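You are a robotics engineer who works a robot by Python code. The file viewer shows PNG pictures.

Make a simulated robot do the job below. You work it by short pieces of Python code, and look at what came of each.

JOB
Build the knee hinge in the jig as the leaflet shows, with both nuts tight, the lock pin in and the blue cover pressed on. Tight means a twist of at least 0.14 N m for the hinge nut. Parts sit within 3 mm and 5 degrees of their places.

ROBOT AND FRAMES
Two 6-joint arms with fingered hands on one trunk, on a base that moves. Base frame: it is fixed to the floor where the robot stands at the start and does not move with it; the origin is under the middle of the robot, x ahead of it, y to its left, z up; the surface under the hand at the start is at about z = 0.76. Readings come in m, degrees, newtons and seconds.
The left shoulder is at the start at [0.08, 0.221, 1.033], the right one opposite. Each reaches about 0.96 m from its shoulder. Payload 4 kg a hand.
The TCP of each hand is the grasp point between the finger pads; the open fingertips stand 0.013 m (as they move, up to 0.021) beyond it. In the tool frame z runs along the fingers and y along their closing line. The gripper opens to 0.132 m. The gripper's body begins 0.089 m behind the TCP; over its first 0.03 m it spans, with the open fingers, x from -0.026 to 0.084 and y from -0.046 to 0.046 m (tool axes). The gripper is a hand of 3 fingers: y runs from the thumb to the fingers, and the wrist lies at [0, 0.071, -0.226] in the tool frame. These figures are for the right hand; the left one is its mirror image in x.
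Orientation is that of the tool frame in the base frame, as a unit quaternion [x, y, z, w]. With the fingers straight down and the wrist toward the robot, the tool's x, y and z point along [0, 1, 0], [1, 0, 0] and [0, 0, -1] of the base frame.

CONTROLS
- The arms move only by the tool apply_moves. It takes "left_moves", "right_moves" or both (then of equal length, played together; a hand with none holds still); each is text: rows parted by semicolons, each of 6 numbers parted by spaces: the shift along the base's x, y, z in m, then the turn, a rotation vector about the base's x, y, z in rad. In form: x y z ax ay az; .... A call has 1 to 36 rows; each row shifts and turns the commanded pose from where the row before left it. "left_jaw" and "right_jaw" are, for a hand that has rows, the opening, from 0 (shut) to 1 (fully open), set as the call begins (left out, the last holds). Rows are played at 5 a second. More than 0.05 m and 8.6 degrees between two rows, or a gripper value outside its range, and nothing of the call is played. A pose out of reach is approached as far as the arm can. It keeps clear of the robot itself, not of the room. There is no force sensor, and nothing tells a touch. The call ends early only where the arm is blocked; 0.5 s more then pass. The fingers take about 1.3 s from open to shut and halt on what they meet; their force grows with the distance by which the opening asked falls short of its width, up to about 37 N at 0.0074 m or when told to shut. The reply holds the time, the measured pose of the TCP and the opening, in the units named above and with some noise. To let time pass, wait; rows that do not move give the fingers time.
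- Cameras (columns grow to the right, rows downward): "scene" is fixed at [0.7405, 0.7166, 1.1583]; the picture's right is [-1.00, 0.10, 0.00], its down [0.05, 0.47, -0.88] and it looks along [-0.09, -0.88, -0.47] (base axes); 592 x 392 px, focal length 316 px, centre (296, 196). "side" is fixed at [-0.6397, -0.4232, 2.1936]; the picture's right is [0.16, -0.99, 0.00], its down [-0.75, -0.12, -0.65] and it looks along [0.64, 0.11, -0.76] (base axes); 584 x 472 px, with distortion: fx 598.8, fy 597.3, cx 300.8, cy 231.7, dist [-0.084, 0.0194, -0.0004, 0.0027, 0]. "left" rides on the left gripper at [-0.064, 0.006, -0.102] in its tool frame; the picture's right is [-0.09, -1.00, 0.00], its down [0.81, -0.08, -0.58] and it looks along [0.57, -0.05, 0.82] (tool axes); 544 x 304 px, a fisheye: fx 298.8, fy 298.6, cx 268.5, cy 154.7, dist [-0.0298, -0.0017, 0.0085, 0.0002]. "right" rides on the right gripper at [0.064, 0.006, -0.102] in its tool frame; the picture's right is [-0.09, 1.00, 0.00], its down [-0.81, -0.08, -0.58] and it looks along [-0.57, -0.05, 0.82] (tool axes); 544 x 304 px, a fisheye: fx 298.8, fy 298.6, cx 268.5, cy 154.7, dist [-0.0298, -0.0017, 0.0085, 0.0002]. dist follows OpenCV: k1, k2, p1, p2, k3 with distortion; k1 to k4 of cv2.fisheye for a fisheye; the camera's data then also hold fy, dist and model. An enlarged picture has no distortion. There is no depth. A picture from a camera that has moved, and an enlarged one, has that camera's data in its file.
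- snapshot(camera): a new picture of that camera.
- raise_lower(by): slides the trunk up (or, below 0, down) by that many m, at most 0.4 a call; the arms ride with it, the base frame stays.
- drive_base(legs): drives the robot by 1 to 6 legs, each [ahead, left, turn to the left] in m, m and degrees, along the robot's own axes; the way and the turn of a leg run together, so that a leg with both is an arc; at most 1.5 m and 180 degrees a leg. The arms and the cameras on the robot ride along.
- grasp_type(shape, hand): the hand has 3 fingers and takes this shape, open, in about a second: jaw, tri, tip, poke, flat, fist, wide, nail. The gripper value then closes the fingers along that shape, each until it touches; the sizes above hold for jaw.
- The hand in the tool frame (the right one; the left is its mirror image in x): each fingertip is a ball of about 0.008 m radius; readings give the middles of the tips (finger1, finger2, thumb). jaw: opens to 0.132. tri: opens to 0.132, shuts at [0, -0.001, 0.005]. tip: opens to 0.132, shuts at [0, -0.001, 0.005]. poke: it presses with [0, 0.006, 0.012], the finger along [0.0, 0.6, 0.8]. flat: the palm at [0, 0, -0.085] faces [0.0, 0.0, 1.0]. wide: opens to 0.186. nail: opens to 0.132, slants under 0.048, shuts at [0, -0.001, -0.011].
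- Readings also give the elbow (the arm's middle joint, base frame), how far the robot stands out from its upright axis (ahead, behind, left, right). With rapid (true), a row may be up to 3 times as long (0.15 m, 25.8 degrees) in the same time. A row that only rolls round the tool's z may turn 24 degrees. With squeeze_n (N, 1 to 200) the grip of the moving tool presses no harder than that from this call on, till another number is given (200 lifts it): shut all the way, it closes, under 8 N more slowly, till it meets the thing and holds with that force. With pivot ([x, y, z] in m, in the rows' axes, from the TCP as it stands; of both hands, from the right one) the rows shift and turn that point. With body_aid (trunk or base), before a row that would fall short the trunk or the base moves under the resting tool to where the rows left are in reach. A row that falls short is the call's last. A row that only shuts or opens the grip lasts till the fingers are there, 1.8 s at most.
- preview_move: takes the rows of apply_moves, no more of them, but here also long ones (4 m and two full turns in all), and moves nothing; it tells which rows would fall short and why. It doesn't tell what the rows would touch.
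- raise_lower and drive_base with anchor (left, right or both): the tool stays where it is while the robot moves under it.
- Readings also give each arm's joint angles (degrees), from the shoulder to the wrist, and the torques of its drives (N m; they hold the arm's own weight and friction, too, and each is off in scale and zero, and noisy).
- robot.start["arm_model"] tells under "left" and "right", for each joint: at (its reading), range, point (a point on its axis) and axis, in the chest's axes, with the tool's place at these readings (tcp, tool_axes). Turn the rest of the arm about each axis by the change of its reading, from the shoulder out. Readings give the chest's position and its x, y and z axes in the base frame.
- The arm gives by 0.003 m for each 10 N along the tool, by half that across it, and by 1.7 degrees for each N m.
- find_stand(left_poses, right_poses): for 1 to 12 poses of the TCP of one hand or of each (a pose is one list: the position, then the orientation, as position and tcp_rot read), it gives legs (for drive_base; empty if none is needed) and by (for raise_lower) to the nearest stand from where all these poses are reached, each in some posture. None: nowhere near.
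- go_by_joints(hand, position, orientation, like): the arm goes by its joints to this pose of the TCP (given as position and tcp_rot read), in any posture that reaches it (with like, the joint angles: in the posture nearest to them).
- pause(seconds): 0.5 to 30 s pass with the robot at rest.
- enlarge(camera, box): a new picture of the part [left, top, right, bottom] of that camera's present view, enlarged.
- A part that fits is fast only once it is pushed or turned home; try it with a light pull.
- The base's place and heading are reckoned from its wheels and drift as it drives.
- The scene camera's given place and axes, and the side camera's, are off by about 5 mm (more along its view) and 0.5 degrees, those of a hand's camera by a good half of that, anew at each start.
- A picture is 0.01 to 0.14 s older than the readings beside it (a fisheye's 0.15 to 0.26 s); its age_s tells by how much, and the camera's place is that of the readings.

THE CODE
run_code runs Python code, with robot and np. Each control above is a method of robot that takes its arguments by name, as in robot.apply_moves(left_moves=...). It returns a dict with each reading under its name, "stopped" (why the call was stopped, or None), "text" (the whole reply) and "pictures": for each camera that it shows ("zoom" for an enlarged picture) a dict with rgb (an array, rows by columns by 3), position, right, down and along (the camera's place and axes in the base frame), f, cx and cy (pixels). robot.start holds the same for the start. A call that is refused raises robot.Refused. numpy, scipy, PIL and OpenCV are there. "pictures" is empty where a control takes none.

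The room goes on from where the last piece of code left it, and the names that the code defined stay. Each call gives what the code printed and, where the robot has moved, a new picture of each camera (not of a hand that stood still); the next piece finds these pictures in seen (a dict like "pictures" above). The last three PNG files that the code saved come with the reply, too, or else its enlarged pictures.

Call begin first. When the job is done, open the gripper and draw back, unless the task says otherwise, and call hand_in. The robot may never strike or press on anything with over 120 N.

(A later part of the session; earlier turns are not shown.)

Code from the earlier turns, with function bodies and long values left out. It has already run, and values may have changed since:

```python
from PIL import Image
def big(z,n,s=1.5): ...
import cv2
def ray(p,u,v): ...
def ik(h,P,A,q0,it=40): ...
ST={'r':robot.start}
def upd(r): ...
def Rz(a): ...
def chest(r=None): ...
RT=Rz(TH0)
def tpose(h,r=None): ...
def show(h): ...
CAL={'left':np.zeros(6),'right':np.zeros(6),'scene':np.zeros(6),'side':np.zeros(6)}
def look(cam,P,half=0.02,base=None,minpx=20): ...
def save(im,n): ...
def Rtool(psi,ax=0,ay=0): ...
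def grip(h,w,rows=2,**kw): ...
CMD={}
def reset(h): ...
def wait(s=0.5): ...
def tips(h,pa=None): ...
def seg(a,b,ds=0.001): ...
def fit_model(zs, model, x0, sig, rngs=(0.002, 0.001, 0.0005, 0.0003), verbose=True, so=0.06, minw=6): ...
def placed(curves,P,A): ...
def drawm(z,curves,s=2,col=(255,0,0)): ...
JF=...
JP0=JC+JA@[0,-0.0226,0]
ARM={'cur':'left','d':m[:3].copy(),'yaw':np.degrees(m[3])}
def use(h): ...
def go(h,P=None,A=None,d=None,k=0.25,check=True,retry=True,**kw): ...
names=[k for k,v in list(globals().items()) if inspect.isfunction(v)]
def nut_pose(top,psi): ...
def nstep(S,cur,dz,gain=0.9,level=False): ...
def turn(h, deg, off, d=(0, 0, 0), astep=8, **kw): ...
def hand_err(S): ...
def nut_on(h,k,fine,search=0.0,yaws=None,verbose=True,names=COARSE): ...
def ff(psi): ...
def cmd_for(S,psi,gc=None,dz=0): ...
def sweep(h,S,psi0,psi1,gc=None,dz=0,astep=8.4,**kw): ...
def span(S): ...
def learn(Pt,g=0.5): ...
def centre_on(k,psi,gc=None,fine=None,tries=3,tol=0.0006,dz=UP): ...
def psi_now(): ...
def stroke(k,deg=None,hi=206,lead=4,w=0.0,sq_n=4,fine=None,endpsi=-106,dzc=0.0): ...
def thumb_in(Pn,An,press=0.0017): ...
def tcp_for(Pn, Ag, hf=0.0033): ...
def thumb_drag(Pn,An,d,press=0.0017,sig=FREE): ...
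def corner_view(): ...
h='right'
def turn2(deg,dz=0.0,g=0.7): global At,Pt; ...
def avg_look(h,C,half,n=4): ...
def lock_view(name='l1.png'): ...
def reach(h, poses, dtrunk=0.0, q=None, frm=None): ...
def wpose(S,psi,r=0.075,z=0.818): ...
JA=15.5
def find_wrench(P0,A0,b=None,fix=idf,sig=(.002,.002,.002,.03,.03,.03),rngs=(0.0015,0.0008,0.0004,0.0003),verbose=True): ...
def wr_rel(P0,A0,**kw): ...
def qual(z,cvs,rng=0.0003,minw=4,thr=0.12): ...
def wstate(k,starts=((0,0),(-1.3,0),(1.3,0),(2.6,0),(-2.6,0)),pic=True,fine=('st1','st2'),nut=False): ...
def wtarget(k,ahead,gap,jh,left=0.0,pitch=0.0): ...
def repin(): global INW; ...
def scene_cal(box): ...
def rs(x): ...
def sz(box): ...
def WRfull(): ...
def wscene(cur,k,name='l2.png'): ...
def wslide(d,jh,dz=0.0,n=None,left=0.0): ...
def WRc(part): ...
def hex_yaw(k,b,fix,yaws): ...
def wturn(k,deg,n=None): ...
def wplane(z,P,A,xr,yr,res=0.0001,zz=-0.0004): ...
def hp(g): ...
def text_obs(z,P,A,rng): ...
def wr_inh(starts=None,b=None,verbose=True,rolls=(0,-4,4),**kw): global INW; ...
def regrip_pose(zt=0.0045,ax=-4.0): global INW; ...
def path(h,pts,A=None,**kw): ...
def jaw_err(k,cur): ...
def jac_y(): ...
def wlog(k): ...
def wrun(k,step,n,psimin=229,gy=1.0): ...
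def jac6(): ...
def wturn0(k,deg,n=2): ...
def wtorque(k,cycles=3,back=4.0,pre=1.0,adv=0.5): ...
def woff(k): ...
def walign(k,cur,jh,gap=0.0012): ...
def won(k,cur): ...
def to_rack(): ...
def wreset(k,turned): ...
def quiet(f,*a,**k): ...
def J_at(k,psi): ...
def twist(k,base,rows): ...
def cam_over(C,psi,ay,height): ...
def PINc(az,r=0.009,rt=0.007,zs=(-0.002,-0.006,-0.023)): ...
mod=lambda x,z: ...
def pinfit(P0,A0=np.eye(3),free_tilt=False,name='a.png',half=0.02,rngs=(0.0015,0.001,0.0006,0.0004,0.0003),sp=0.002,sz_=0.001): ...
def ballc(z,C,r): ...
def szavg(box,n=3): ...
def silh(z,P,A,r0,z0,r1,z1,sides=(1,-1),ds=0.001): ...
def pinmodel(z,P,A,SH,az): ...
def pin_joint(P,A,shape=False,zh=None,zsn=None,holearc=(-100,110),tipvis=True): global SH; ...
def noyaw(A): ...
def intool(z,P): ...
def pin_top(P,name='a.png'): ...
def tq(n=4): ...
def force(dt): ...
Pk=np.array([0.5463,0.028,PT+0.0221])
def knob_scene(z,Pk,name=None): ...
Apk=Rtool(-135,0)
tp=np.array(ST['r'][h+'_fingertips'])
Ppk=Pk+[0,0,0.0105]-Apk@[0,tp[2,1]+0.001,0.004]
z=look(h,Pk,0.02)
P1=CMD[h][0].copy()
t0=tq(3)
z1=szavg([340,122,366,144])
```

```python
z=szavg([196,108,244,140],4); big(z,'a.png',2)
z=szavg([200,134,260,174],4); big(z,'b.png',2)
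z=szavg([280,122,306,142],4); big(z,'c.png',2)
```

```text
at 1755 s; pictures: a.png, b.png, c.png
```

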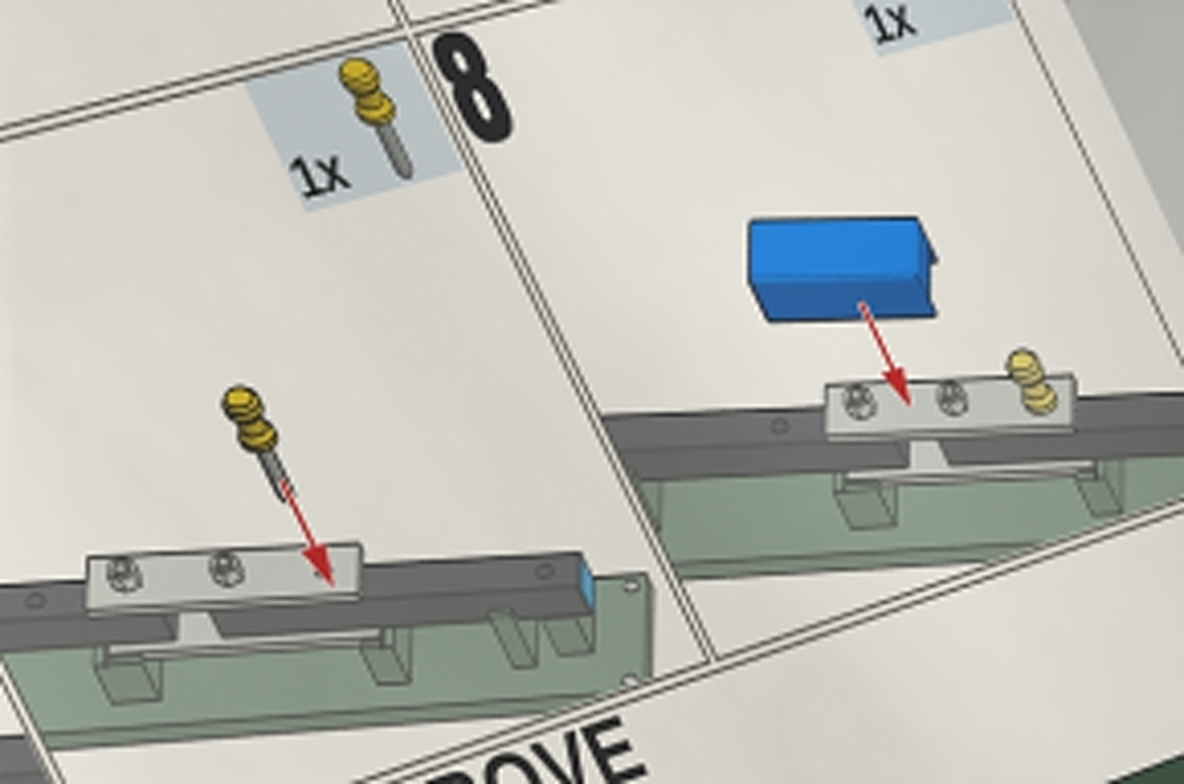

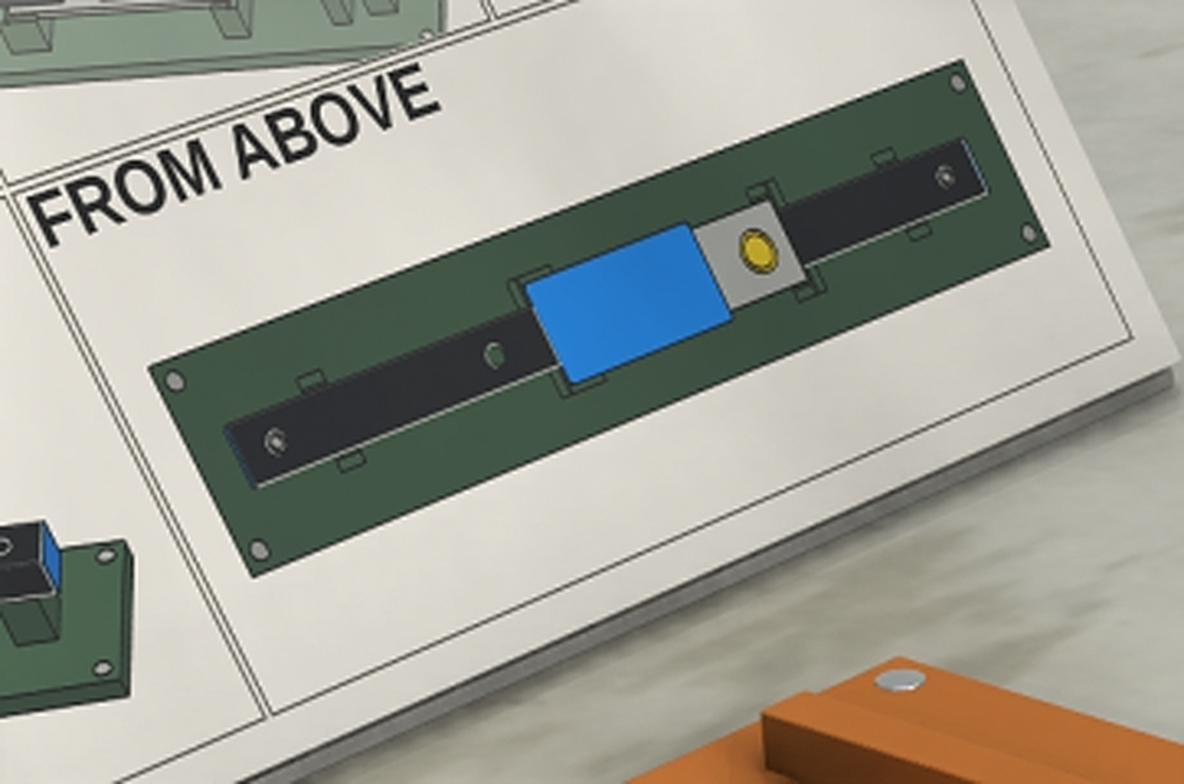

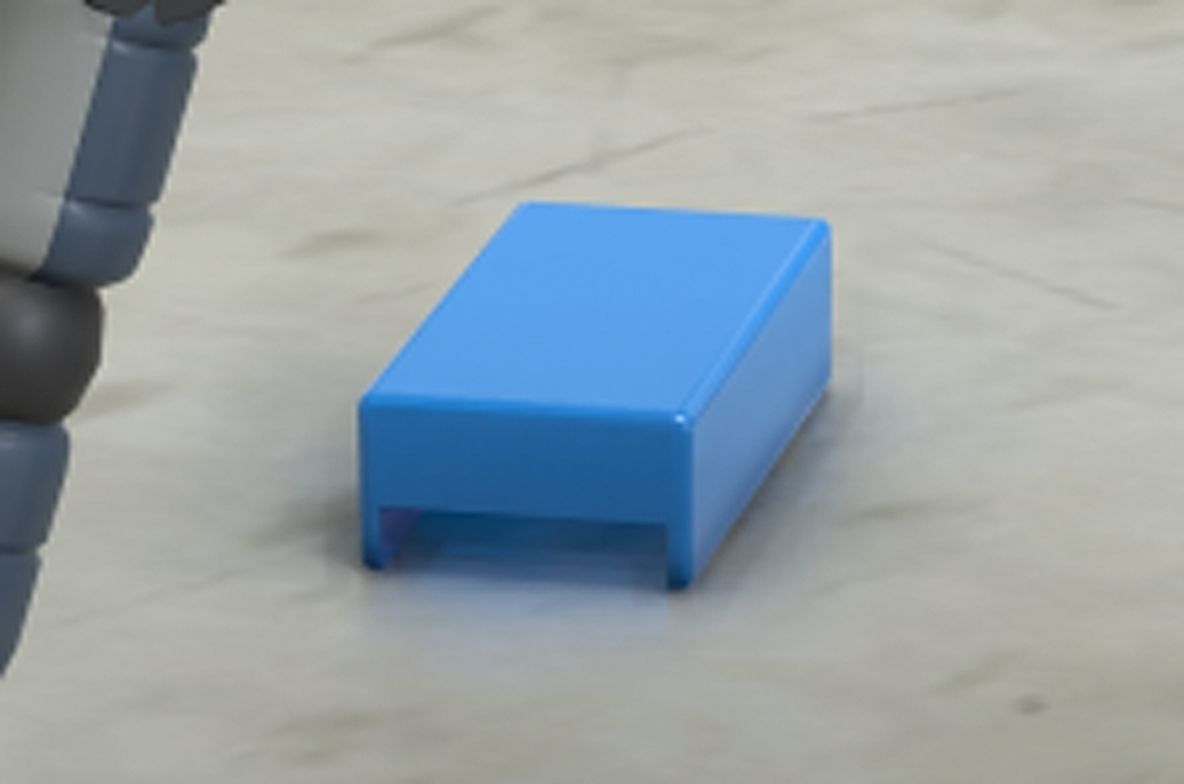

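```python
for k,v in JF.items(): print(k,np.round(v[0]*1e3,2),v[1])
zl=szavg([204,134,260,172],6); big(zl,'a.png',2.5); print(zl['rgb'].shape)
```

```text
st1 [545.23 124.94 816.78] 0.003
st2 [546.15  74.9  816.89] 0.003
hole [546.41  27.9  786.3 ] 0.00435
pinL [542.41 283.42 795.89] 0.0021
pinR [548.64 -82.93 795.89] 0.0021
sLn [507.78 312.29 766.29] 0.0039
sLf [576.05 313.51 766.36] 0.0039
sRn [ 515.04 -112.92  766.51] 0.0039
sRf [ 583.26 -111.89  766.41] 0.0039
Rb [546.97  27.9  802.3 ] 0.00435
Rc [548.94 -83.22 802.3 ] 0.00428
Lb [545.18 171.75 802.24] 0.00428
Lc [542.61 283.14 802.28] 0.00428
lock [546.24  28.   809.2 ] 0.00435
(392, 592, 3)
at 1755 s; pictures: a.png
```

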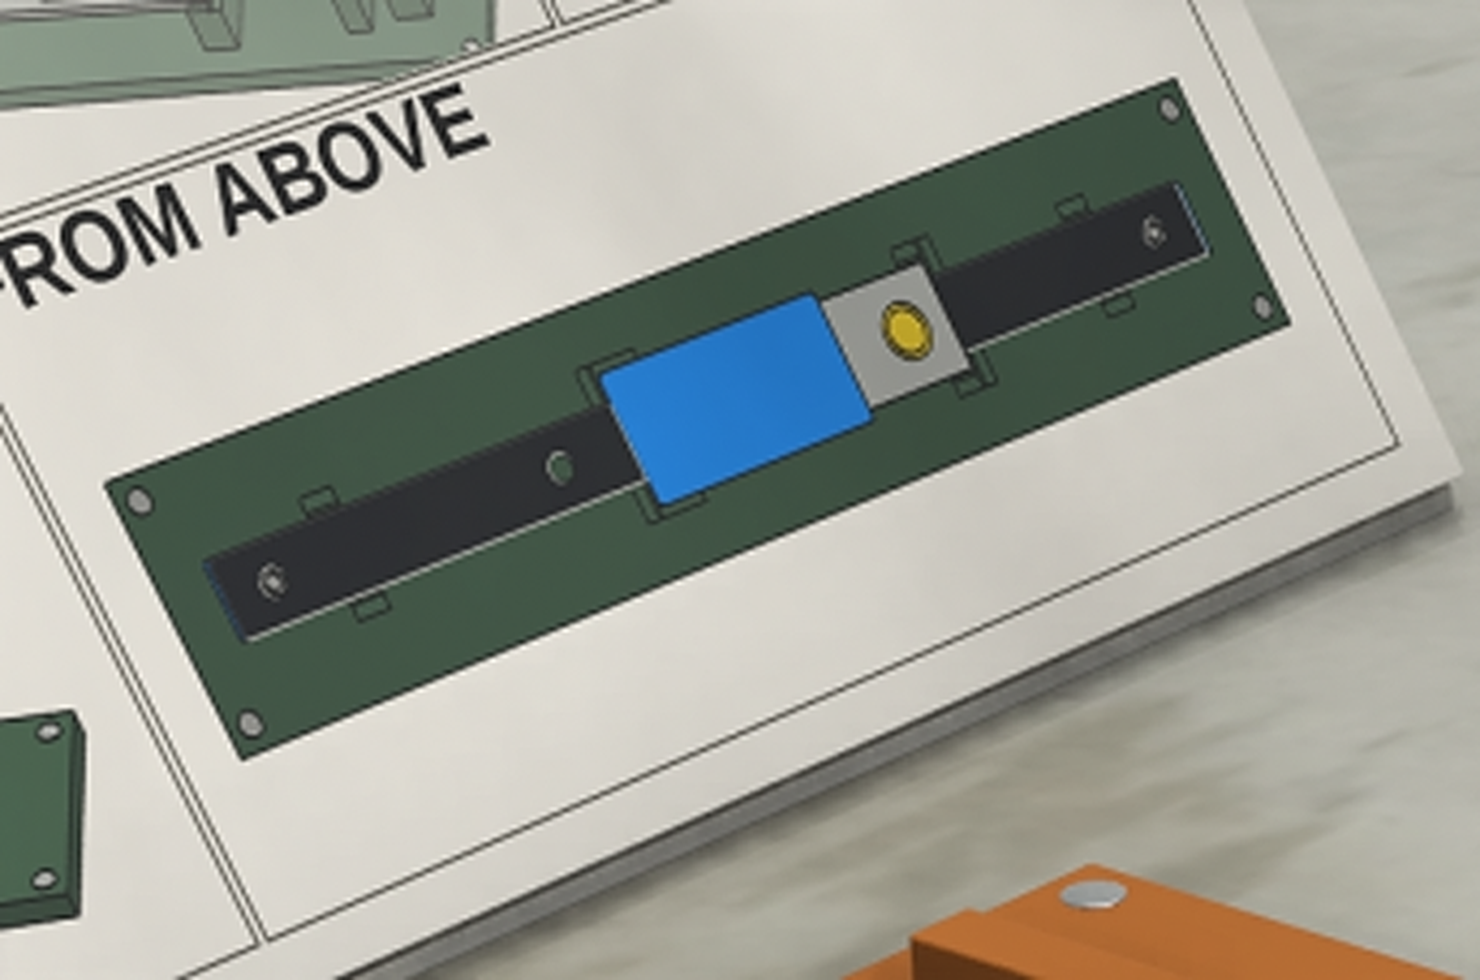

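```python
im=np.array(Image.open('a.png')).astype(np.float32); g=im.mean(2)
def cen(x,y,r=13):
    Y,X=np.mgrid[y-r-4:y+r+5,x-r-2:x+r+3]; w=np.clip(im[Y,X,0]-95,0,None)*(((X-x)/r)**2+((Y-y)/(r+3))**2<1); return (w*X).sum()/w.sum(),(w*Y).sum()/w.sum()
src=np.array([cen(140,501),cen(251,724),cen(1169,109),cen(1262,307)]); print(src)
# jig axes: a along the bars (to the left), b across (away)
JC=np.mean([JF[k][0][:2] for k in('sLf','sLn','sRf','sRn')],0); ea=(JF['sLf'][0]+JF['sLn'][0]-JF['sRf'][0]-JF['sRn'][0])[:2]; ea/=np.linalg.norm(ea); eb=np.array([ea[1],-ea[0]])
print('JC',JC,'ea',ea,np.degrees(np.arctan2(ea[1],ea[0])))
ab=lambda P:np.array([(P[:2]-JC)@ea,(P[:2]-JC)@eb])*1e3
for k in JF: print(k,ab(JF[k][0]).round(2))
s=6; dst=np.array([[700-s*ab(JF[k][0])[0],300-s*ab(JF[k][0])[1]] for k in('sLf','sLn','sRf','sRn')])
H=cv2.getPerspectiveTransform(src.astype(np.float32),dst.astype(np.float32)); w=cv2.warpPerspective(im,H,(1400,600),flags=cv2.INTER_CUBIC).clip(0,255).astype(np.uint8)
bl=(w[...,2].astype(int)-w[...,0]>80); cols=np.where(bl[250:350].mean(0)>0.5)[0]; rows=np.where(bl[:,600:800].mean(1)>0.5)[0]
print('cover a',(700-cols[[0,-1]])/s,'b',(300-rows[[0,-1]])/s)
ye=(w[...,0].astype(int)-w[...,2]>60); Y,X=np.where(ye); print('pin',(700-X.mean())/s,(300-Y.mean())/s,'dia',(X.max()-X.min())/s)
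for a in range(-110,111,10): cv2.line(w,(700-s*a,570),(700-s*a,600),(255,255,0),1); cv2.putText(w,str(a),(700-s*a-12,565),0,0.45,(255,255,0),1)
save(w,'a.png')
```

```text
[[ 139.2606  501.4404]
 [ 250.0176  724.2316]
 [1169.098   108.8452]
 [1262.2518  306.747 ]]
JC [0.5455 0.1002] ea [-0.017   0.9999] 90.97476325877123
st1 [24.7   0.12]
st2 [-25.35   0.19]
hole [-72.35  -0.35]
pinL [183.2  -0. ]
pinR [-183.2    -0.01]
sLn [212.65 -34.14]
sLf [212.71  34.14]
sRn [-212.62  -34.11]
sRf [-212.75   34.11]
Rb [-72.36   0.21]
Rc [-183.5     0.29]
Lb [71.5   0.86]
Lc [182.92   0.19]
lock [-72.25  -0.52]
cover a [ 44.6667 -44.5   ] b [ 20.8333 -20.8333]
pin -72.40299366724237 0.005325273459988011 dia 16.0
at 1755 s; pictures: a.png
```

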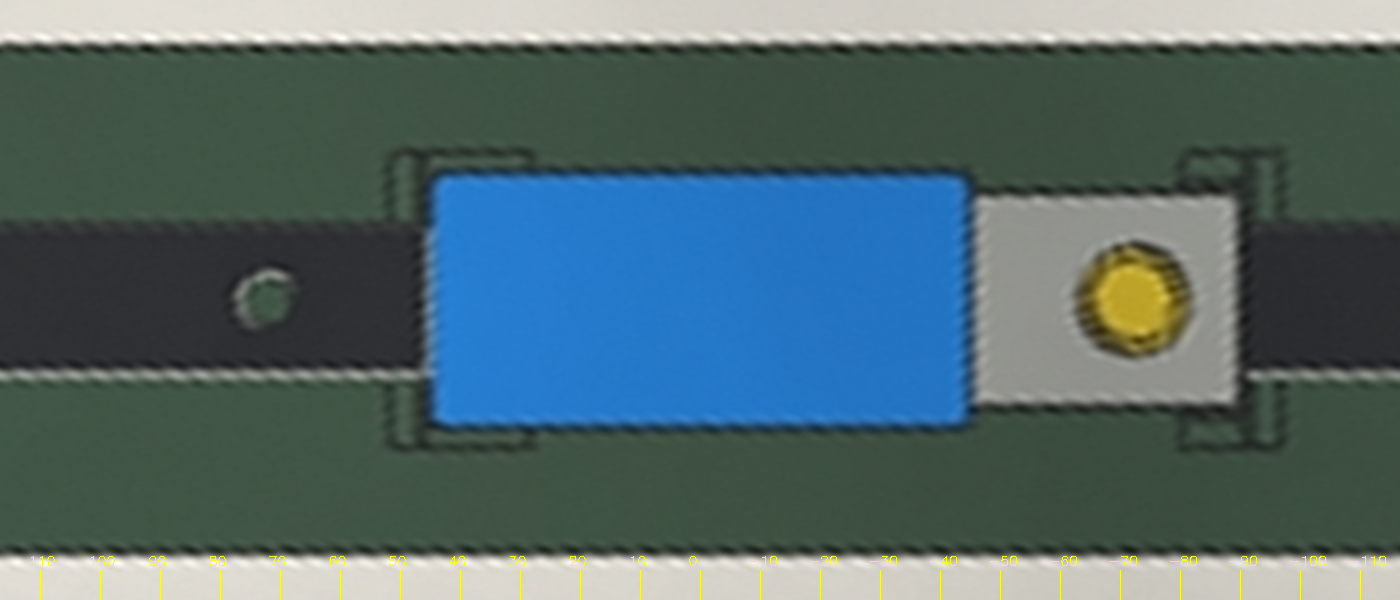

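```python
zc=szavg([280,122,306,142],4)
def onz(z,u,v,zz):
    o,d=ray(z,u,v); return o+d*(zz-o[2])/d[2]
b1=onz(zc,365/2,568/2,0.7588); b2=onz(zc,690/2,587/2,0.7588); b3=onz(zc,832/2,384/2,0.7588)
print(b1,b2,b3,np.linalg.norm(b1-b2),np.linalg.norm(b3-b2),np.degrees(np.arctan2(*(b2-b3)[1::-1])))
zsd=look('side',(b1+b3)/2+[0,0,0.01],0.06); big(zsd,'a.png',2)
```

```text
[0.8299 0.0582 0.7588] [0.7932 0.0396 0.7588] [ 0.8284 -0.0391  0.7588] 0.041105798264711876 0.08629026366120914 114.09748123270539
at 1755 s; pictures: a.png
```

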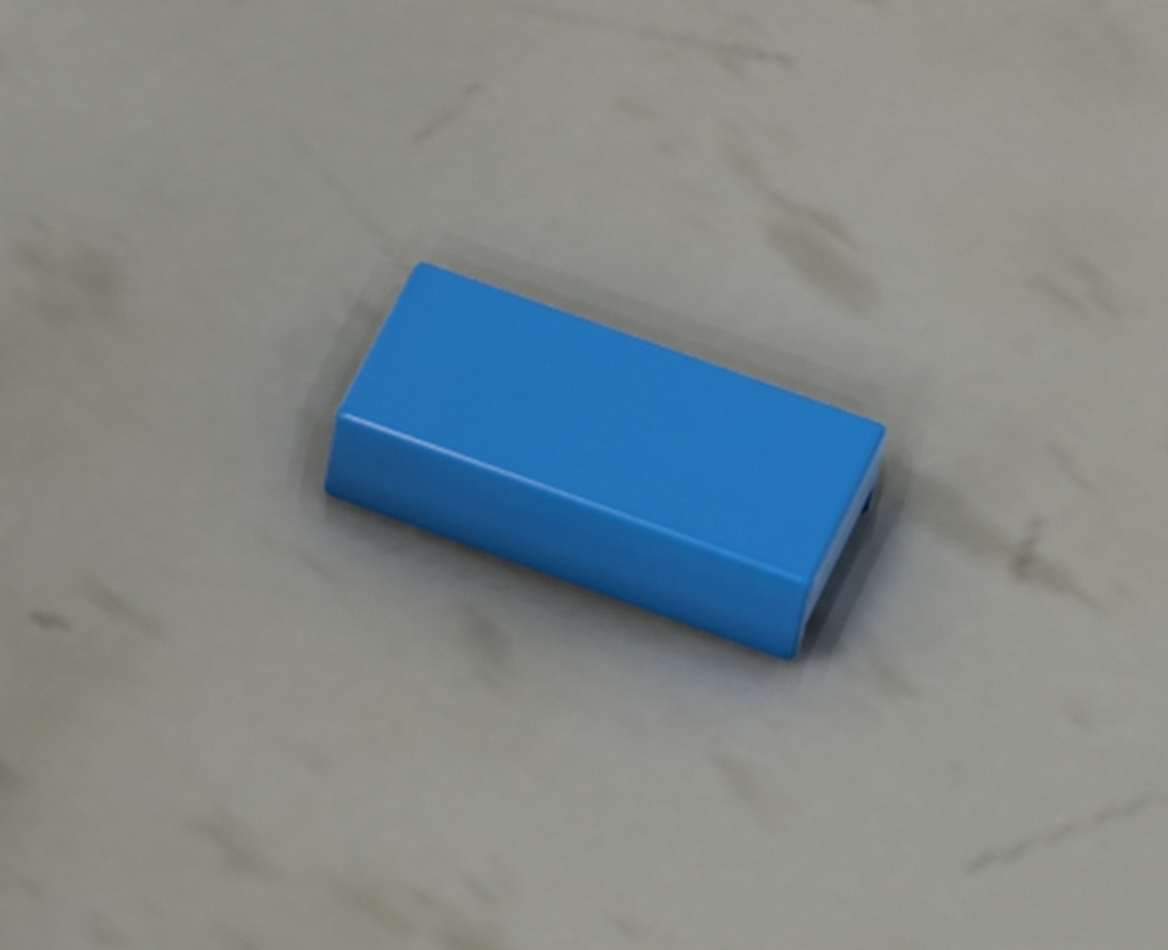

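```python
CV0=np.array([0.829,0.0095,0.7588+0.022]); CJ=np.array([0.5456,0.0999,0.8237])
print(ST['r']['trunk travel left (down, up)'],ST['r']['chest position'])
c_,C_=chest()
def bestik(hh,P,A,dt,seeds):
    out=[]
    for q in seeds:
        try:
            qq,e,mg,pts=ik(hh,C_.T@(RT@(P-[0,0,dt])-c_),C_.T@RT@A,np.array(q,float))
            if e<1e-3: out.append((round(mg,1),qq.round(0),round((c_+C_@pts[3])[2]+dt,3)))
        except Exception as ex: pass
    return max(out,key=lambda a:a[0]) if out else None
for hh in('right','left'):
    use(hh); q0=np.array(ST['r'][hh+'_joint angles'],float)
    seeds=[np.r_[a,b_,0,70,0,-50,q7] for a in(0,) for b_ in(0,20) for q7 in(-160,-90,0,90,160)]+[q0]
    for psi in(180,0):
        for dt in(0,-0.08,-0.15,-0.22):
            print(hh,psi,dt,'| cover',bestik(hh,CV0+[0,0,-0.003],Rtool(psi+24),dt,seeds),'| up',(bestik(hh,CV0+[0,0,0.06],Rtool(psi+24),dt,seeds) or [None])[0],'| jig',bestik(hh,CJ,Rtool(psi+0.6),dt,seeds),(bestik(hh,CJ+[0,0,0.04],Rtool(psi+0.6),dt,seeds) or [None])[0])
use('right')
```

```text
[-0.804, 0.036] [0.1602, -0.0331, 1.5487]
right 180 0 | cover None | up None | jig (np.float64(52.0), array([ -43.,   -2.,    0.,   77.,  -35.,  -49., -120.]), np.float64(1.173)) 47.0
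right 180 -0.08 | cover None | up 9.6 | jig (np.float64(42.9), array([ -43.,   -5.,    0.,   94.,  -30.,  -61., -129.]), np.float64(1.092)) 39.3
right 180 -0.15 | cover (np.float64(9.2), array([-12.,  31.,   0.,  50.,  11., -42., 163.]), np.float64(1.096)) | up 6.3 | jig (np.float64(36.8), array([ -43.,   -5.,    0.,  106.,  -27.,  -71., -135.]), np.float64(1.022)) 33.6
right 180 -0.22 | cover (np.float64(6.1), array([-12.,  28.,   0.,  66.,   9., -55., 166.]), np.float64(1.018)) | up 4.3 | jig (np.float64(31.2), array([ -43.,   -3.,    0.,  116.,  -26.,  -82., -141.]), np.float64(0.953)) 26.5
right 0 0 | cover None | up None | jig (np.float64(10.8), array([ -31.,   18.,    0.,   51.,   20., -104.,   30.]), np.float64(1.206)) 2.6
right 0 -0.08 | cover None | up None | jig (np.float64(-4.5), array([ -31.,   13.,    0.,   72.,   22., -120.,   36.]), np.float64(1.113)) -11.0
right 0 -0.15 | cover None | up None | jig (np.float64(-15.5), array([ -31.,   12.,    0.,   85.,   26., -131.,   42.]), np.float64(1.041)) -21.3
right 0 -0.22 | cover None | up None | jig (np.float64(-25.5), array([ -31.,   14.,    0.,   95.,   31., -140.,   50.]), np.float64(0.974)) -30.7
Traceback (most recent call last):
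  File "code282", line 13, in <module>
    use(hh); q0=np.array(ST['r'][hh+'_joint angles'],float)
    ~~~^^^^
  File "code61", line 5, in use
    s=1 if h=='right' else -1; move_model(s*ARM['d'],s*ARM['yaw'],JC.copy()); ARM['cur']=h
                               ~~~~~~~~~~^^^^^^^^^^^^^^^^^^^^^^^^^^^^^^^^^^^
  File "code56", line 8, in move_model
    for n in F: F[n]=(f(F[n][0]),)+tuple(F[n][1:])
                      ~^^^^^^^^^
  File "code56", line 6, in <lambda>
    R=Rz(dyaw); f=lambda p:c+R@(np.array(p)-c)+dP
                                ~~~~~~~~~~~^~
ValueError: operands could not be broadcast together with shapes (3,) (2,)
at 1755 s; pictures: none, as the robot has not moved
```

```python
print(ARM)
for k,v in JF.items(): print(k,np.round(v[0]*1e3,2))
import types
users={}
for n,f_ in list(globals().items()):
    if isinstance(f_,types.FunctionType):
        def names(co):
            o=set(co.co_names)
            for k in co.co_consts:
                if isinstance(k,types.CodeType): o|=names(k)
            return o
        for nm in names(f_.__code__)&{'JC','H','s','w','g','im','cen','ea','eb','ab','force','tq','onz','src','dst','bl','X','Y','ye','rows','cols','KN','SH','HT','HOLE','silh','ballc','prof','T_','CJ','CV0','c_','C_','zl','zc'}: users.setdefault(nm,[]).append(n)
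print(users)
```

```text
{'cur': 'right', 'd': array([-0.0012, -0.0006, -0.0018]), 'yaw': np.float64(0.43685398876916115)}
st1 [545.23 124.94 816.78]
st2 [546.15  74.9  816.89]
hole [546.41  27.9  786.3 ]
pinL [542.41 283.42 795.89]
pinR [548.64 -82.93 795.89]
sLn [507.78 312.29 766.29]
sLf [576.05 313.51 766.36]
sRn [ 515.04 -112.92  766.51]
sRf [ 583.26 -111.89  766.41]
Rb [546.97  27.9  802.3 ]
Rc [548.94 -83.22 802.3 ]
Lb [545.18 171.75 802.24]
Lc [542.61 283.14 802.28]
lock [546.24  28.   809.2 ]
{'c_': ['proj', 'ortho', 'circ', 'arc', 'edge_search', 'face', 'wplane', 'bestik'], 'JC': ['JJ', 'move_model', 'rigid', 'use', 'ab'], 'KN': ['pinfit', 'pinmodel', 'pin_top', 'knob_scene'], 'silh': ['pinmodel', 'knob_scene'], 'HOLE': ['pin_joint'], 'SH': ['pin_joint'], 'HT': ['pin_joint'], 'im': ['cen'], 'ea': ['ab'], 'eb': ['ab'], 'C_': ['bestik']}
at 1755 s; pictures: none, as the robot has not moved
```

```python
print(JP0,JA)
JC2=JC.copy(); ab=lambda P:np.array([(P[:2]-JC2)@ea,(P[:2]-JC2)@eb])*1e3
JC=np.r_[JC2,0.7863]
for hh in('left',):
    q0=np.array(ST['r'][hh+'_joint angles'],float)
    seeds=[np.r_[a,b_,0,70,0,-50,q7] for a in(0,) for b_ in(0,20) for q7 in(-160,-90,0,90,160)]+[q0]
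    for psi in(180,):
        for dt in(0,-0.08,-0.15,-0.22,-0.3):
            print(hh,psi,dt,'| cover',bestik(hh,CV0+[0,0,-0.003],Rtool(psi+24),dt,seeds),'| up',(bestik(hh,CV0+[0,0,0.06],Rtool(psi+24),dt,seeds) or [None])[0],'| jig',bestik(hh,CJ,Rtool(psi+0.6),dt,seeds),(bestik(hh,CJ+[0,0,0.04],Rtool(psi+0.6),dt,seeds) or [None])[0])
print([ (j['range']) for j in robot.start['arm_model']['right']['joints']] if 'joints' in robot.start['arm_model']['right'] else robot.start['arm_model']['right'])
```

```text
[0.5459 0.0777 0.7864] 15.5
left 180 0 | cover None | up None | jig (np.float64(47.7), array([ -39.,   -5.,    0.,   80.,  -33.,  -47., -124.]), np.float64(1.172)) 42.9
left 180 -0.08 | cover None | up None | jig (np.float64(38.9), array([ -39.,   -8.,    0.,   97.,  -28.,  -59., -133.]), np.float64(1.092)) 35.5
left 180 -0.15 | cover None | up 22.8 | jig (np.float64(33.1), array([ -39.,   -8.,    0.,  109.,  -25.,  -70., -139.]), np.float64(1.022)) 30.1
left 180 -0.22 | cover (np.float64(26.8), array([ -31.,   49.,    0.,   29.,  -38.,  -58., -111.]), np.float64(1.112)) | up 45.0 | jig (np.float64(28.0), array([ -39.,   -6.,    0.,  119.,  -24.,  -81., -144.]), np.float64(0.952)) 23.3
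left 180 -0.3 | cover (np.float64(42.5), array([ -31.,   45.,    0.,   51.,  -33.,  -73., -122.]), np.float64(1.009)) | up 34.3 | jig (np.float64(19.1), array([ -39.,   -1.,    0.,  128.,  -24.,  -94., -150.]), np.float64(0.873)) 14.6
{'at': [28.11, 79.54, 0.0, 127.73, 19.58, 114.88, -13.68], 'range': [[-107.0, 107.0], [-66.0, 124.0], [0.0, 0.0], [2.0, 147.0], [-164.0, 164.0], [-115.0, 115.0], [-172.0, 172.0]], 'point': [[0.0764, -0.2201, 0.1041], [0.0767, -0.2201, 0.0005], [0.1744, -0.2723, -0.0195], [0.4082, -0.3971, -0.0291], [0.3933, -0.3893, 0.0856], [0.2987, -0.339, 0.292], [0.2538, -0.3391, 0.2382]], 'axis': [[0.0032, -0.0007, -1.0], [-0.4711, -0.8821, -0.0009], [0.0, 0.0, 0.0], [-0.4711, -0.8821, -0.0009], [-0.407, 0.2164, 0.8874], [-0.1816, -0.9713, 0.1536], [-0.6409, -0.0015, -0.7676]], 'slides': [False, False, False, False, False, False, False], 'tcp': [0.2285, -0.3395, 0.0662], 'tool_axes': [[0.0001, 1.0, -0.0021], [1.0, -0.0001, 0.0025], [0.0025, -0.0021, -1.0]]}
at 1755 s; pictures: none, as the robot has not moved
```

```python
JA=Rz(0.97)
PR=np.array([0.56,-0.36,0.92]); AR=Rtool(-135)
print('right',reach('right',[(CMD['right'][0]+[0,0,0.03],AR),(PR,AR)]))
q=reach('right',[(CMD['right'][0]+[0,0,0.03],AR),(PR,AR)])[1]
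print(reach('right',[(PR+[0,0,0.23],AR)],q=q,frm=(PR,AR)))
PL=np.array([0.64,0.20,0.92]); AL=Rtool(204)
r_=reach('left',[(PL,AL)]); print('left',r_)
r2=reach('left',[(PL+[0,0,0.23],AL),(CV0+[0,0,0.23+0.08],AL),(CV0+[0,0,0.23-0.005],AL),(CV0+[0,0,0.23+0.09],AL),(CJ+[0,0,0.23+0.045],Rtool(180.6)),(CJ+[0,0,0.23-0.005],Rtool(180.6))],q=r_[1],frm=(PL,AL)); print(r2)
print(CMD, CAL)
```

```text
right ([21.5, 25.1], array([ 43.8,   2.1,   0. ,  89. ,  39.9, -89.9,  92.2]))
([-3.1], array([  43.8,   10.6,    0. ,  118.7,   46.7, -118.1,  118.9]))
left ([37.5], array([ -20.7,   -0. ,    0. ,   91.5,  -29.9,  -63.9, -129.2]))
([16.9, 18.9, 30.4, 39.3, 21.7, 24.5], array([ -38.9,   -5.9,    0. ,  119.4,  -24.1,  -81.3, -144.4]))
{'left': [array([0.5   , 0.4188, 0.9322]), array([[ 0.9038, -0.4278,  0.0042],
       [-0.4278, -0.9039, -0.0014],
       [ 0.0044, -0.0005, -1.    ]])], 'right': [array([0.5332, 0.0148, 0.8788]), array([[ 0.7068, -0.7075,  0.    ],
       [-0.7075, -0.7068,  0.    ],
       [ 0.    ,  0.    , -1.    ]])]} {'left': array([ 0.0022, -0.0005,  0.0003, -0.0014, -0.002 ,  0.0012]), 'right': array([ 0.0022, -0.0021, -0.0051, -0.0032,  0.003 , -0.0014]), 'scene': array([0., 0., 0., 0., 0., 0.]), 'side': array([0., 0., 0., 0., 0., 0.])}
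at 1755 s; pictures: none, as the robot has not moved
```

```python
best=[]
for PR in([0.56,-0.40,0.90],[0.62,-0.42,0.90],[0.66,-0.42,0.90],[0.58,-0.46,0.9]):
    for psi in(-135,-150,-165):
        for ax in(0,15,-15):
            AR=Rtool(psi,ax); PR=np.array(PR); r1=reach('right',[(CMD['right'][0]+[0,0,0.025],CMD['right'][1]),(PR,AR),(PR+[0,0,0.23],AR)]); best.append((min(r1[0]),r1[0],list(PR),psi,ax))
best.sort(key=lambda a:-a[0]); print(*best[:5],sep='\n')
_,_,PR,psi,ax=best[0]; PR=np.array(PR); AR=Rtool(psi,ax)
go('right',CMD['right'][0]+[0,0,0.025],CMD['right'][1],jaw=0.6); go('right',PR,AR); show('right')
```

```text
(21.8, [21.8, 28.3, 26.0], [np.float64(0.62), np.float64(-0.42), np.float64(0.9)], -165, 15)
(21.8, [21.8, 28.4, 29.4], [np.float64(0.66), np.float64(-0.42), np.float64(0.9)], -165, 15)
(21.5, [21.8, 28.2, 21.5], [np.float64(0.56), np.float64(-0.4), np.float64(0.9)], -165, 15)
(21.3, [21.8, 29.0, 21.3], [np.float64(0.58), np.float64(-0.46), np.float64(0.9)], -165, 15)
(20.6, [21.8, 27.3, 20.6], [np.float64(0.66), np.float64(-0.42), np.float64(0.9)], -165, 0)
right P [ 0.6196 -0.4215  0.8978] psi 195.02 z-axis [ 0.2496  0.0709 -0.9658] w 0.0799 q [49.4, 6.7, 0.0, 75.9, 54.7, -64.5, 99.4] t 1759.8
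at 1760 s; pictures: scene, right, side
```

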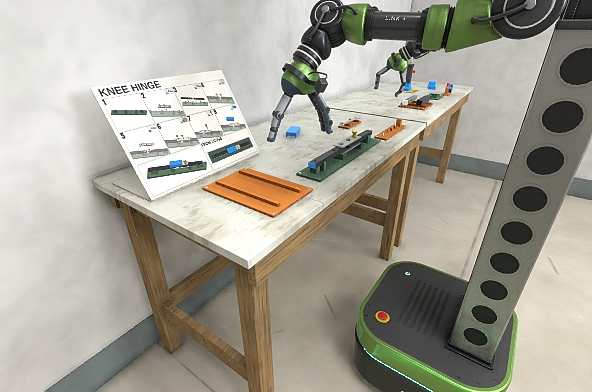

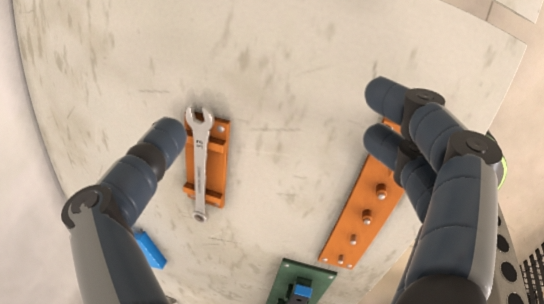

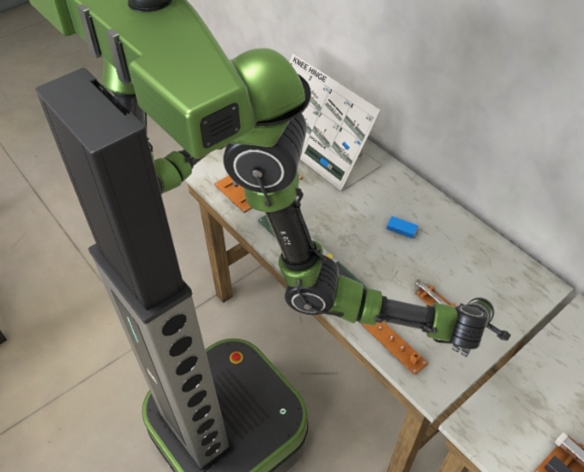

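```python
h='left'; use('left'); reset('left')
go(h,PL,AL,jaw=0.6); show(h)
r=upd(robot.raise_lower(by=-0.23,anchor='both')); print(r['stopped'],r['chest position']); wait(0.5); reset('left'); reset('right'); show('left'); show('right'); print(ST['r']['left_elbow'],ST['r']['right_elbow'])
```

```text
left P [0.6402 0.2017 0.922 ] psi 204.07 z-axis [ 0.  0. -1.] w 0.0786 q [-20.4, -0.6, 0.0, 92.3, -29.7, -63.8, -129.5] t 1763.0
None [0.1596, -0.035, 1.3231]
left P [0.6395 0.2012 0.9202] psi 204.07 z-axis [ 0.002  -0.0004 -1.    ] w 0.0786 q [-20.3, 8.0, 0.0, 121.9, -26.6, -97.7, -147.5] t 1767.4
right P [ 0.6199 -0.4206  0.8993] psi 194.88 z-axis [ 0.2485  0.0668 -0.9663] w 0.0799 q [49.3, 9.7, 0.0, 110.8, 47.3, -88.8, 129.4] t 1767.4
[0.4076, 0.0074, 0.9593] [0.0768, -0.3537, 0.9578]
at 1767 s; pictures: scene, left, side
```

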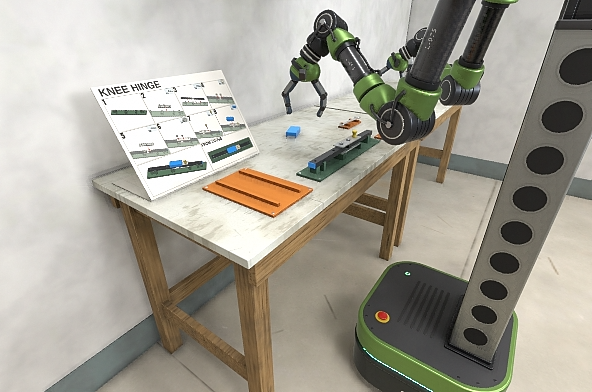

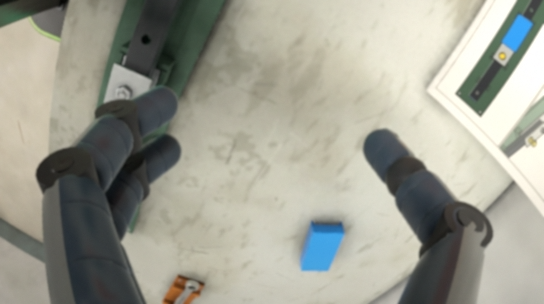

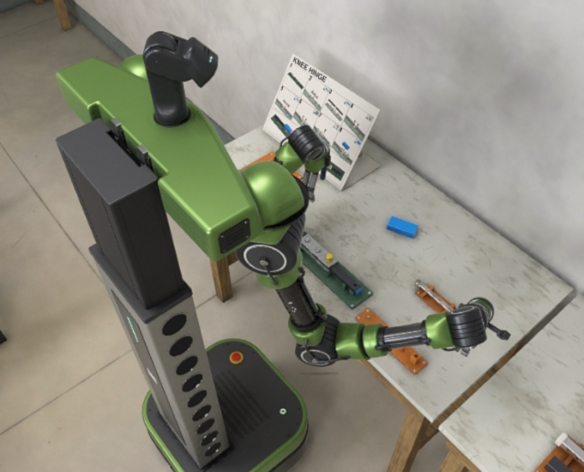

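```python
go(h,CV0+[0,0,0.07],Rtool(204),jaw=0.55); wait(0.5); show(h)
CD=dict(L=0.045,W=0.0213,H=0.022,N=0.0145,w=0.003)
def covc(z,P,A,D=None,m=0.003):
    # outline edges of the cover that a camera sees; origin in the middle of its top, x along it
    D=D or CD; L,W,H,N,w=[D[k] for k in('L','W','H','N','w')]; d=A.T@(z['position']-P); cv=[]; f=0.0004
    sx=np.sign(d[0])*(abs(d[0])>L); sy=np.sign(d[1])*(abs(d[1])>W)
    for s in(1,-1):
        if s!=sy: cv.append(seg((-L+m,s*(W-f),-f),(L-m,s*(W-f),-f),0.002))
        else: cv.append(seg((-L+m,s*(W-f),-H+f),(L-m,s*(W-f),-H+f),0.002))
        if s!=sx: cv.append(seg((s*(L-f),-W+m,-f),(s*(L-f),W-m,-f),0.0015))
        else: cv.append(seg((s*L,-W+w+0.002,-N),(s*L,W-w-0.002,-N),0.0015))
    for a in(1,-1):
        for b in(1,-1):
            if (a==sx)!=(b==sy): cv.append(seg((a*(L-f),b*(W-f),-0.003),(a*(L-f),b*(W-f),-H+0.003),0.0015))
    return placed(cv,P,A)
ACv=Rz(114); zh=avg_look(h,CV0-[0,0,0.008],0.05,n=3); zh['rgb']=zh['rgb'].astype(np.uint8)
save(drawm(zh,covc(zh,CV0,ACv),2),'a.png')
zc=szavg([280,122,306,142],4); save(drawm(zc,covc(zc,CV0,ACv),2),'b.png')
```

```text
left P [0.8279 0.0105 0.8513] psi 204.07 z-axis [ 0.  0. -1.] w 0.0719 q [-31.0, 43.2, 0.0, 53.8, -32.9, -73.7, -122.7] t 1770.4
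at 1770 s; pictures: scene, left, side, a.png, b.png
```

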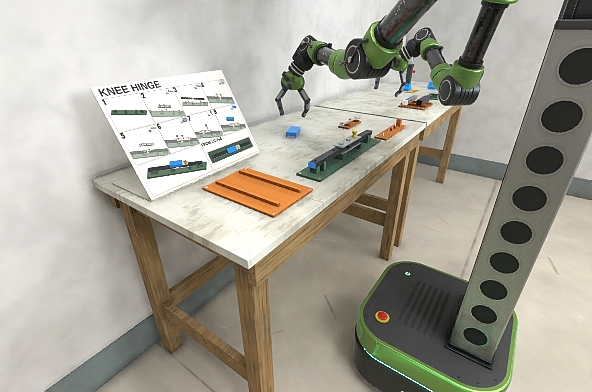

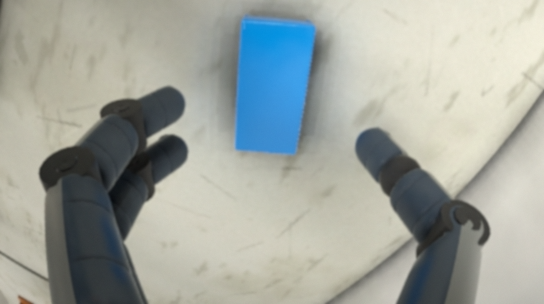

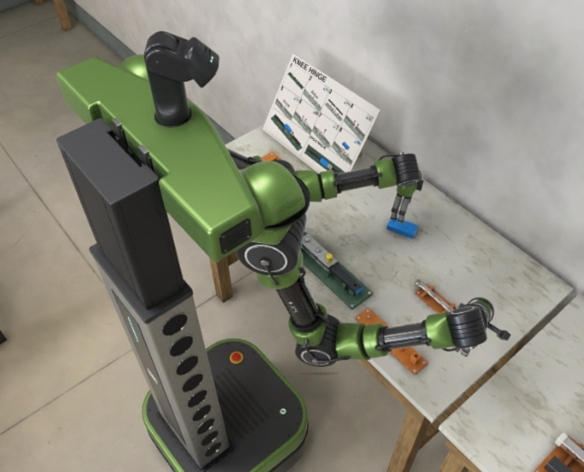

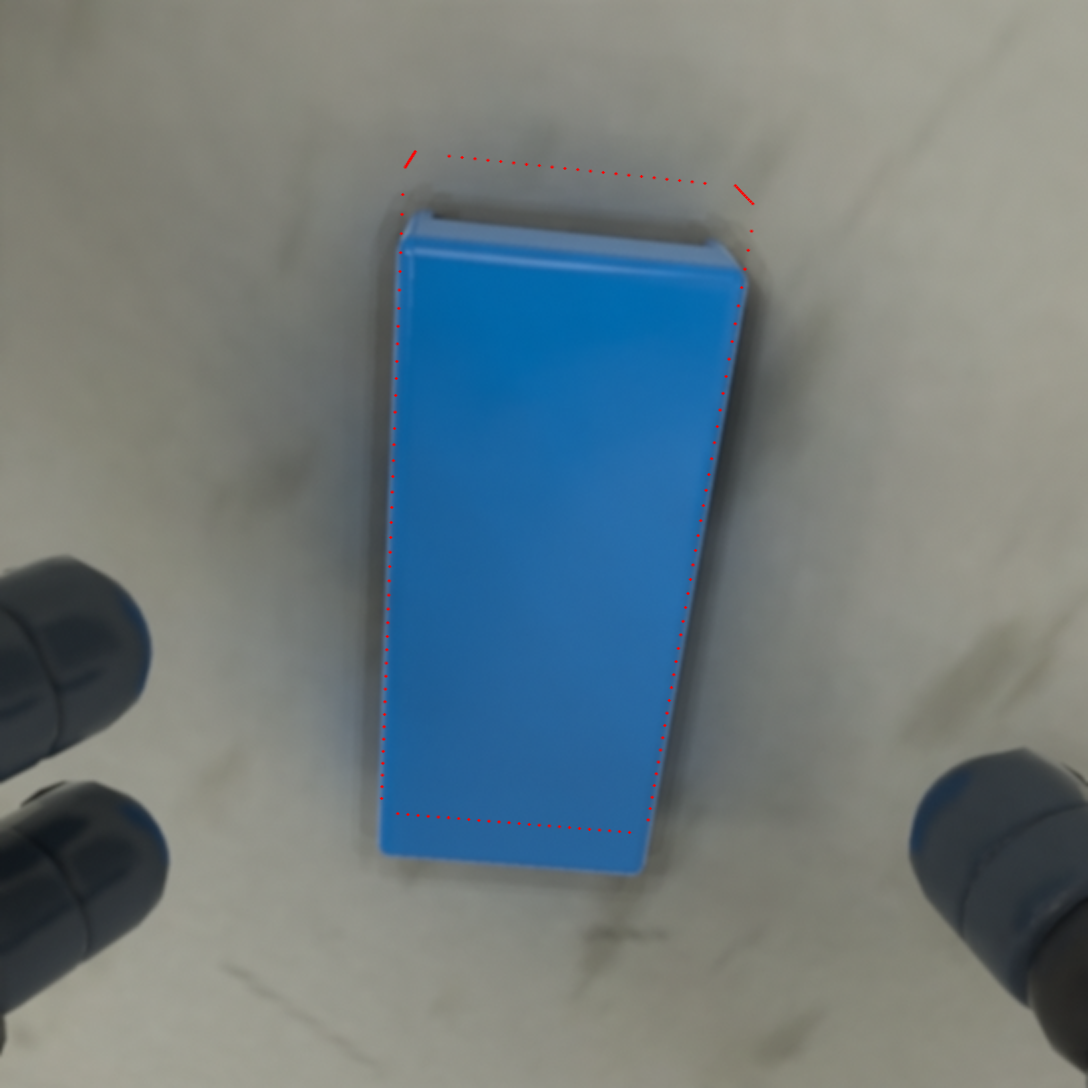

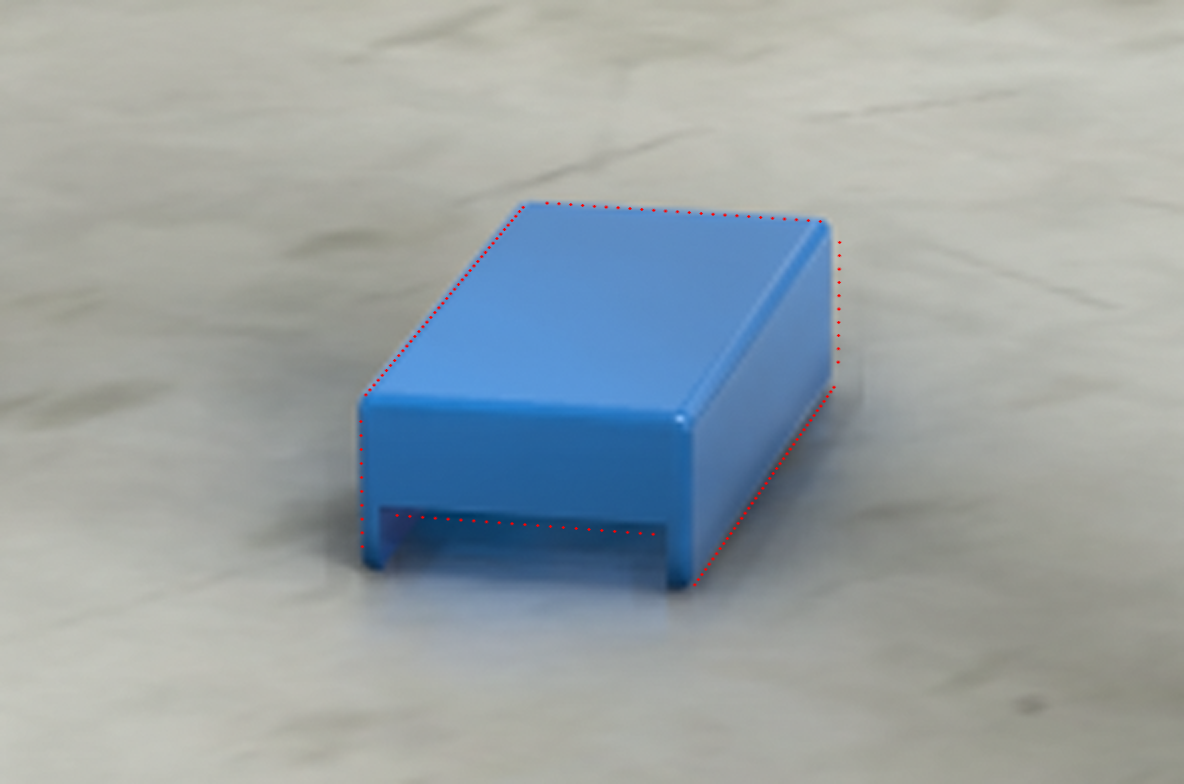

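```python
C1=CV0+ACv@[-0.0072,0,0]; off0=CV0-C1
def mod(x,z):
    D=dict(CD,L=CD['L']+x[4],W=CD['W']+x[5],H=CD['H']+x[6],N=CD['N']+x[7]); P_=C1+x[:3]+[0,0,x[6]]
    if z['cam']=='scene': P_=P_+z['right']*(x[8]+off0@z['right'])+z['down']*(x[9]+off0@z['down'])
    return covc(z,P_,Rz(114+np.degrees(x[3])),D)
x,sd=fit_model([zh,zc],mod,np.zeros(10),[0.003,0.003,0.002,0.03,0.0002,0.0005,0.001,0.001,0.002,0.002],(0.002,0.0012,0.0007,0.0004),minw=4)
print((x*1e3).round(2),(sd*1e3).round(2),np.degrees(x[3]))
save(drawm(zh,mod(x,zh),2),'a.png'); save(drawm(zc,mod(x,zc),2),'b.png')
CD=dict(CD,L=CD['L']+x[4],W=CD['W']+x[5],H=CD['H']+x[6],N=CD['N']+x[7]); CVm=C1+x[:3]+[0,0,x[6]]; CVy=114+np.degrees(x[3]); print(CD,CVm,CVy)
```

```text
edges 294 median err mm 0.059 inl 0.72
[-0.05  0.26  2.91  3.43 -0.58  0.2  -0.51  3.77 -0.11  0.6 ] [0.06 0.08 0.27 0.9  0.08 0.   0.09 0.1  0.07 0.2 ] 0.19646571236180166
{'L': np.float64(0.04441619227962315), 'W': np.float64(0.021499999999243687), 'H': np.float64(0.02149457751581861), 'N': np.float64(0.018268042384568563), 'w': 0.003} [0.8319 0.0032 0.7832] 114.1964657123618
at 1770 s; pictures: a.png, b.png
```

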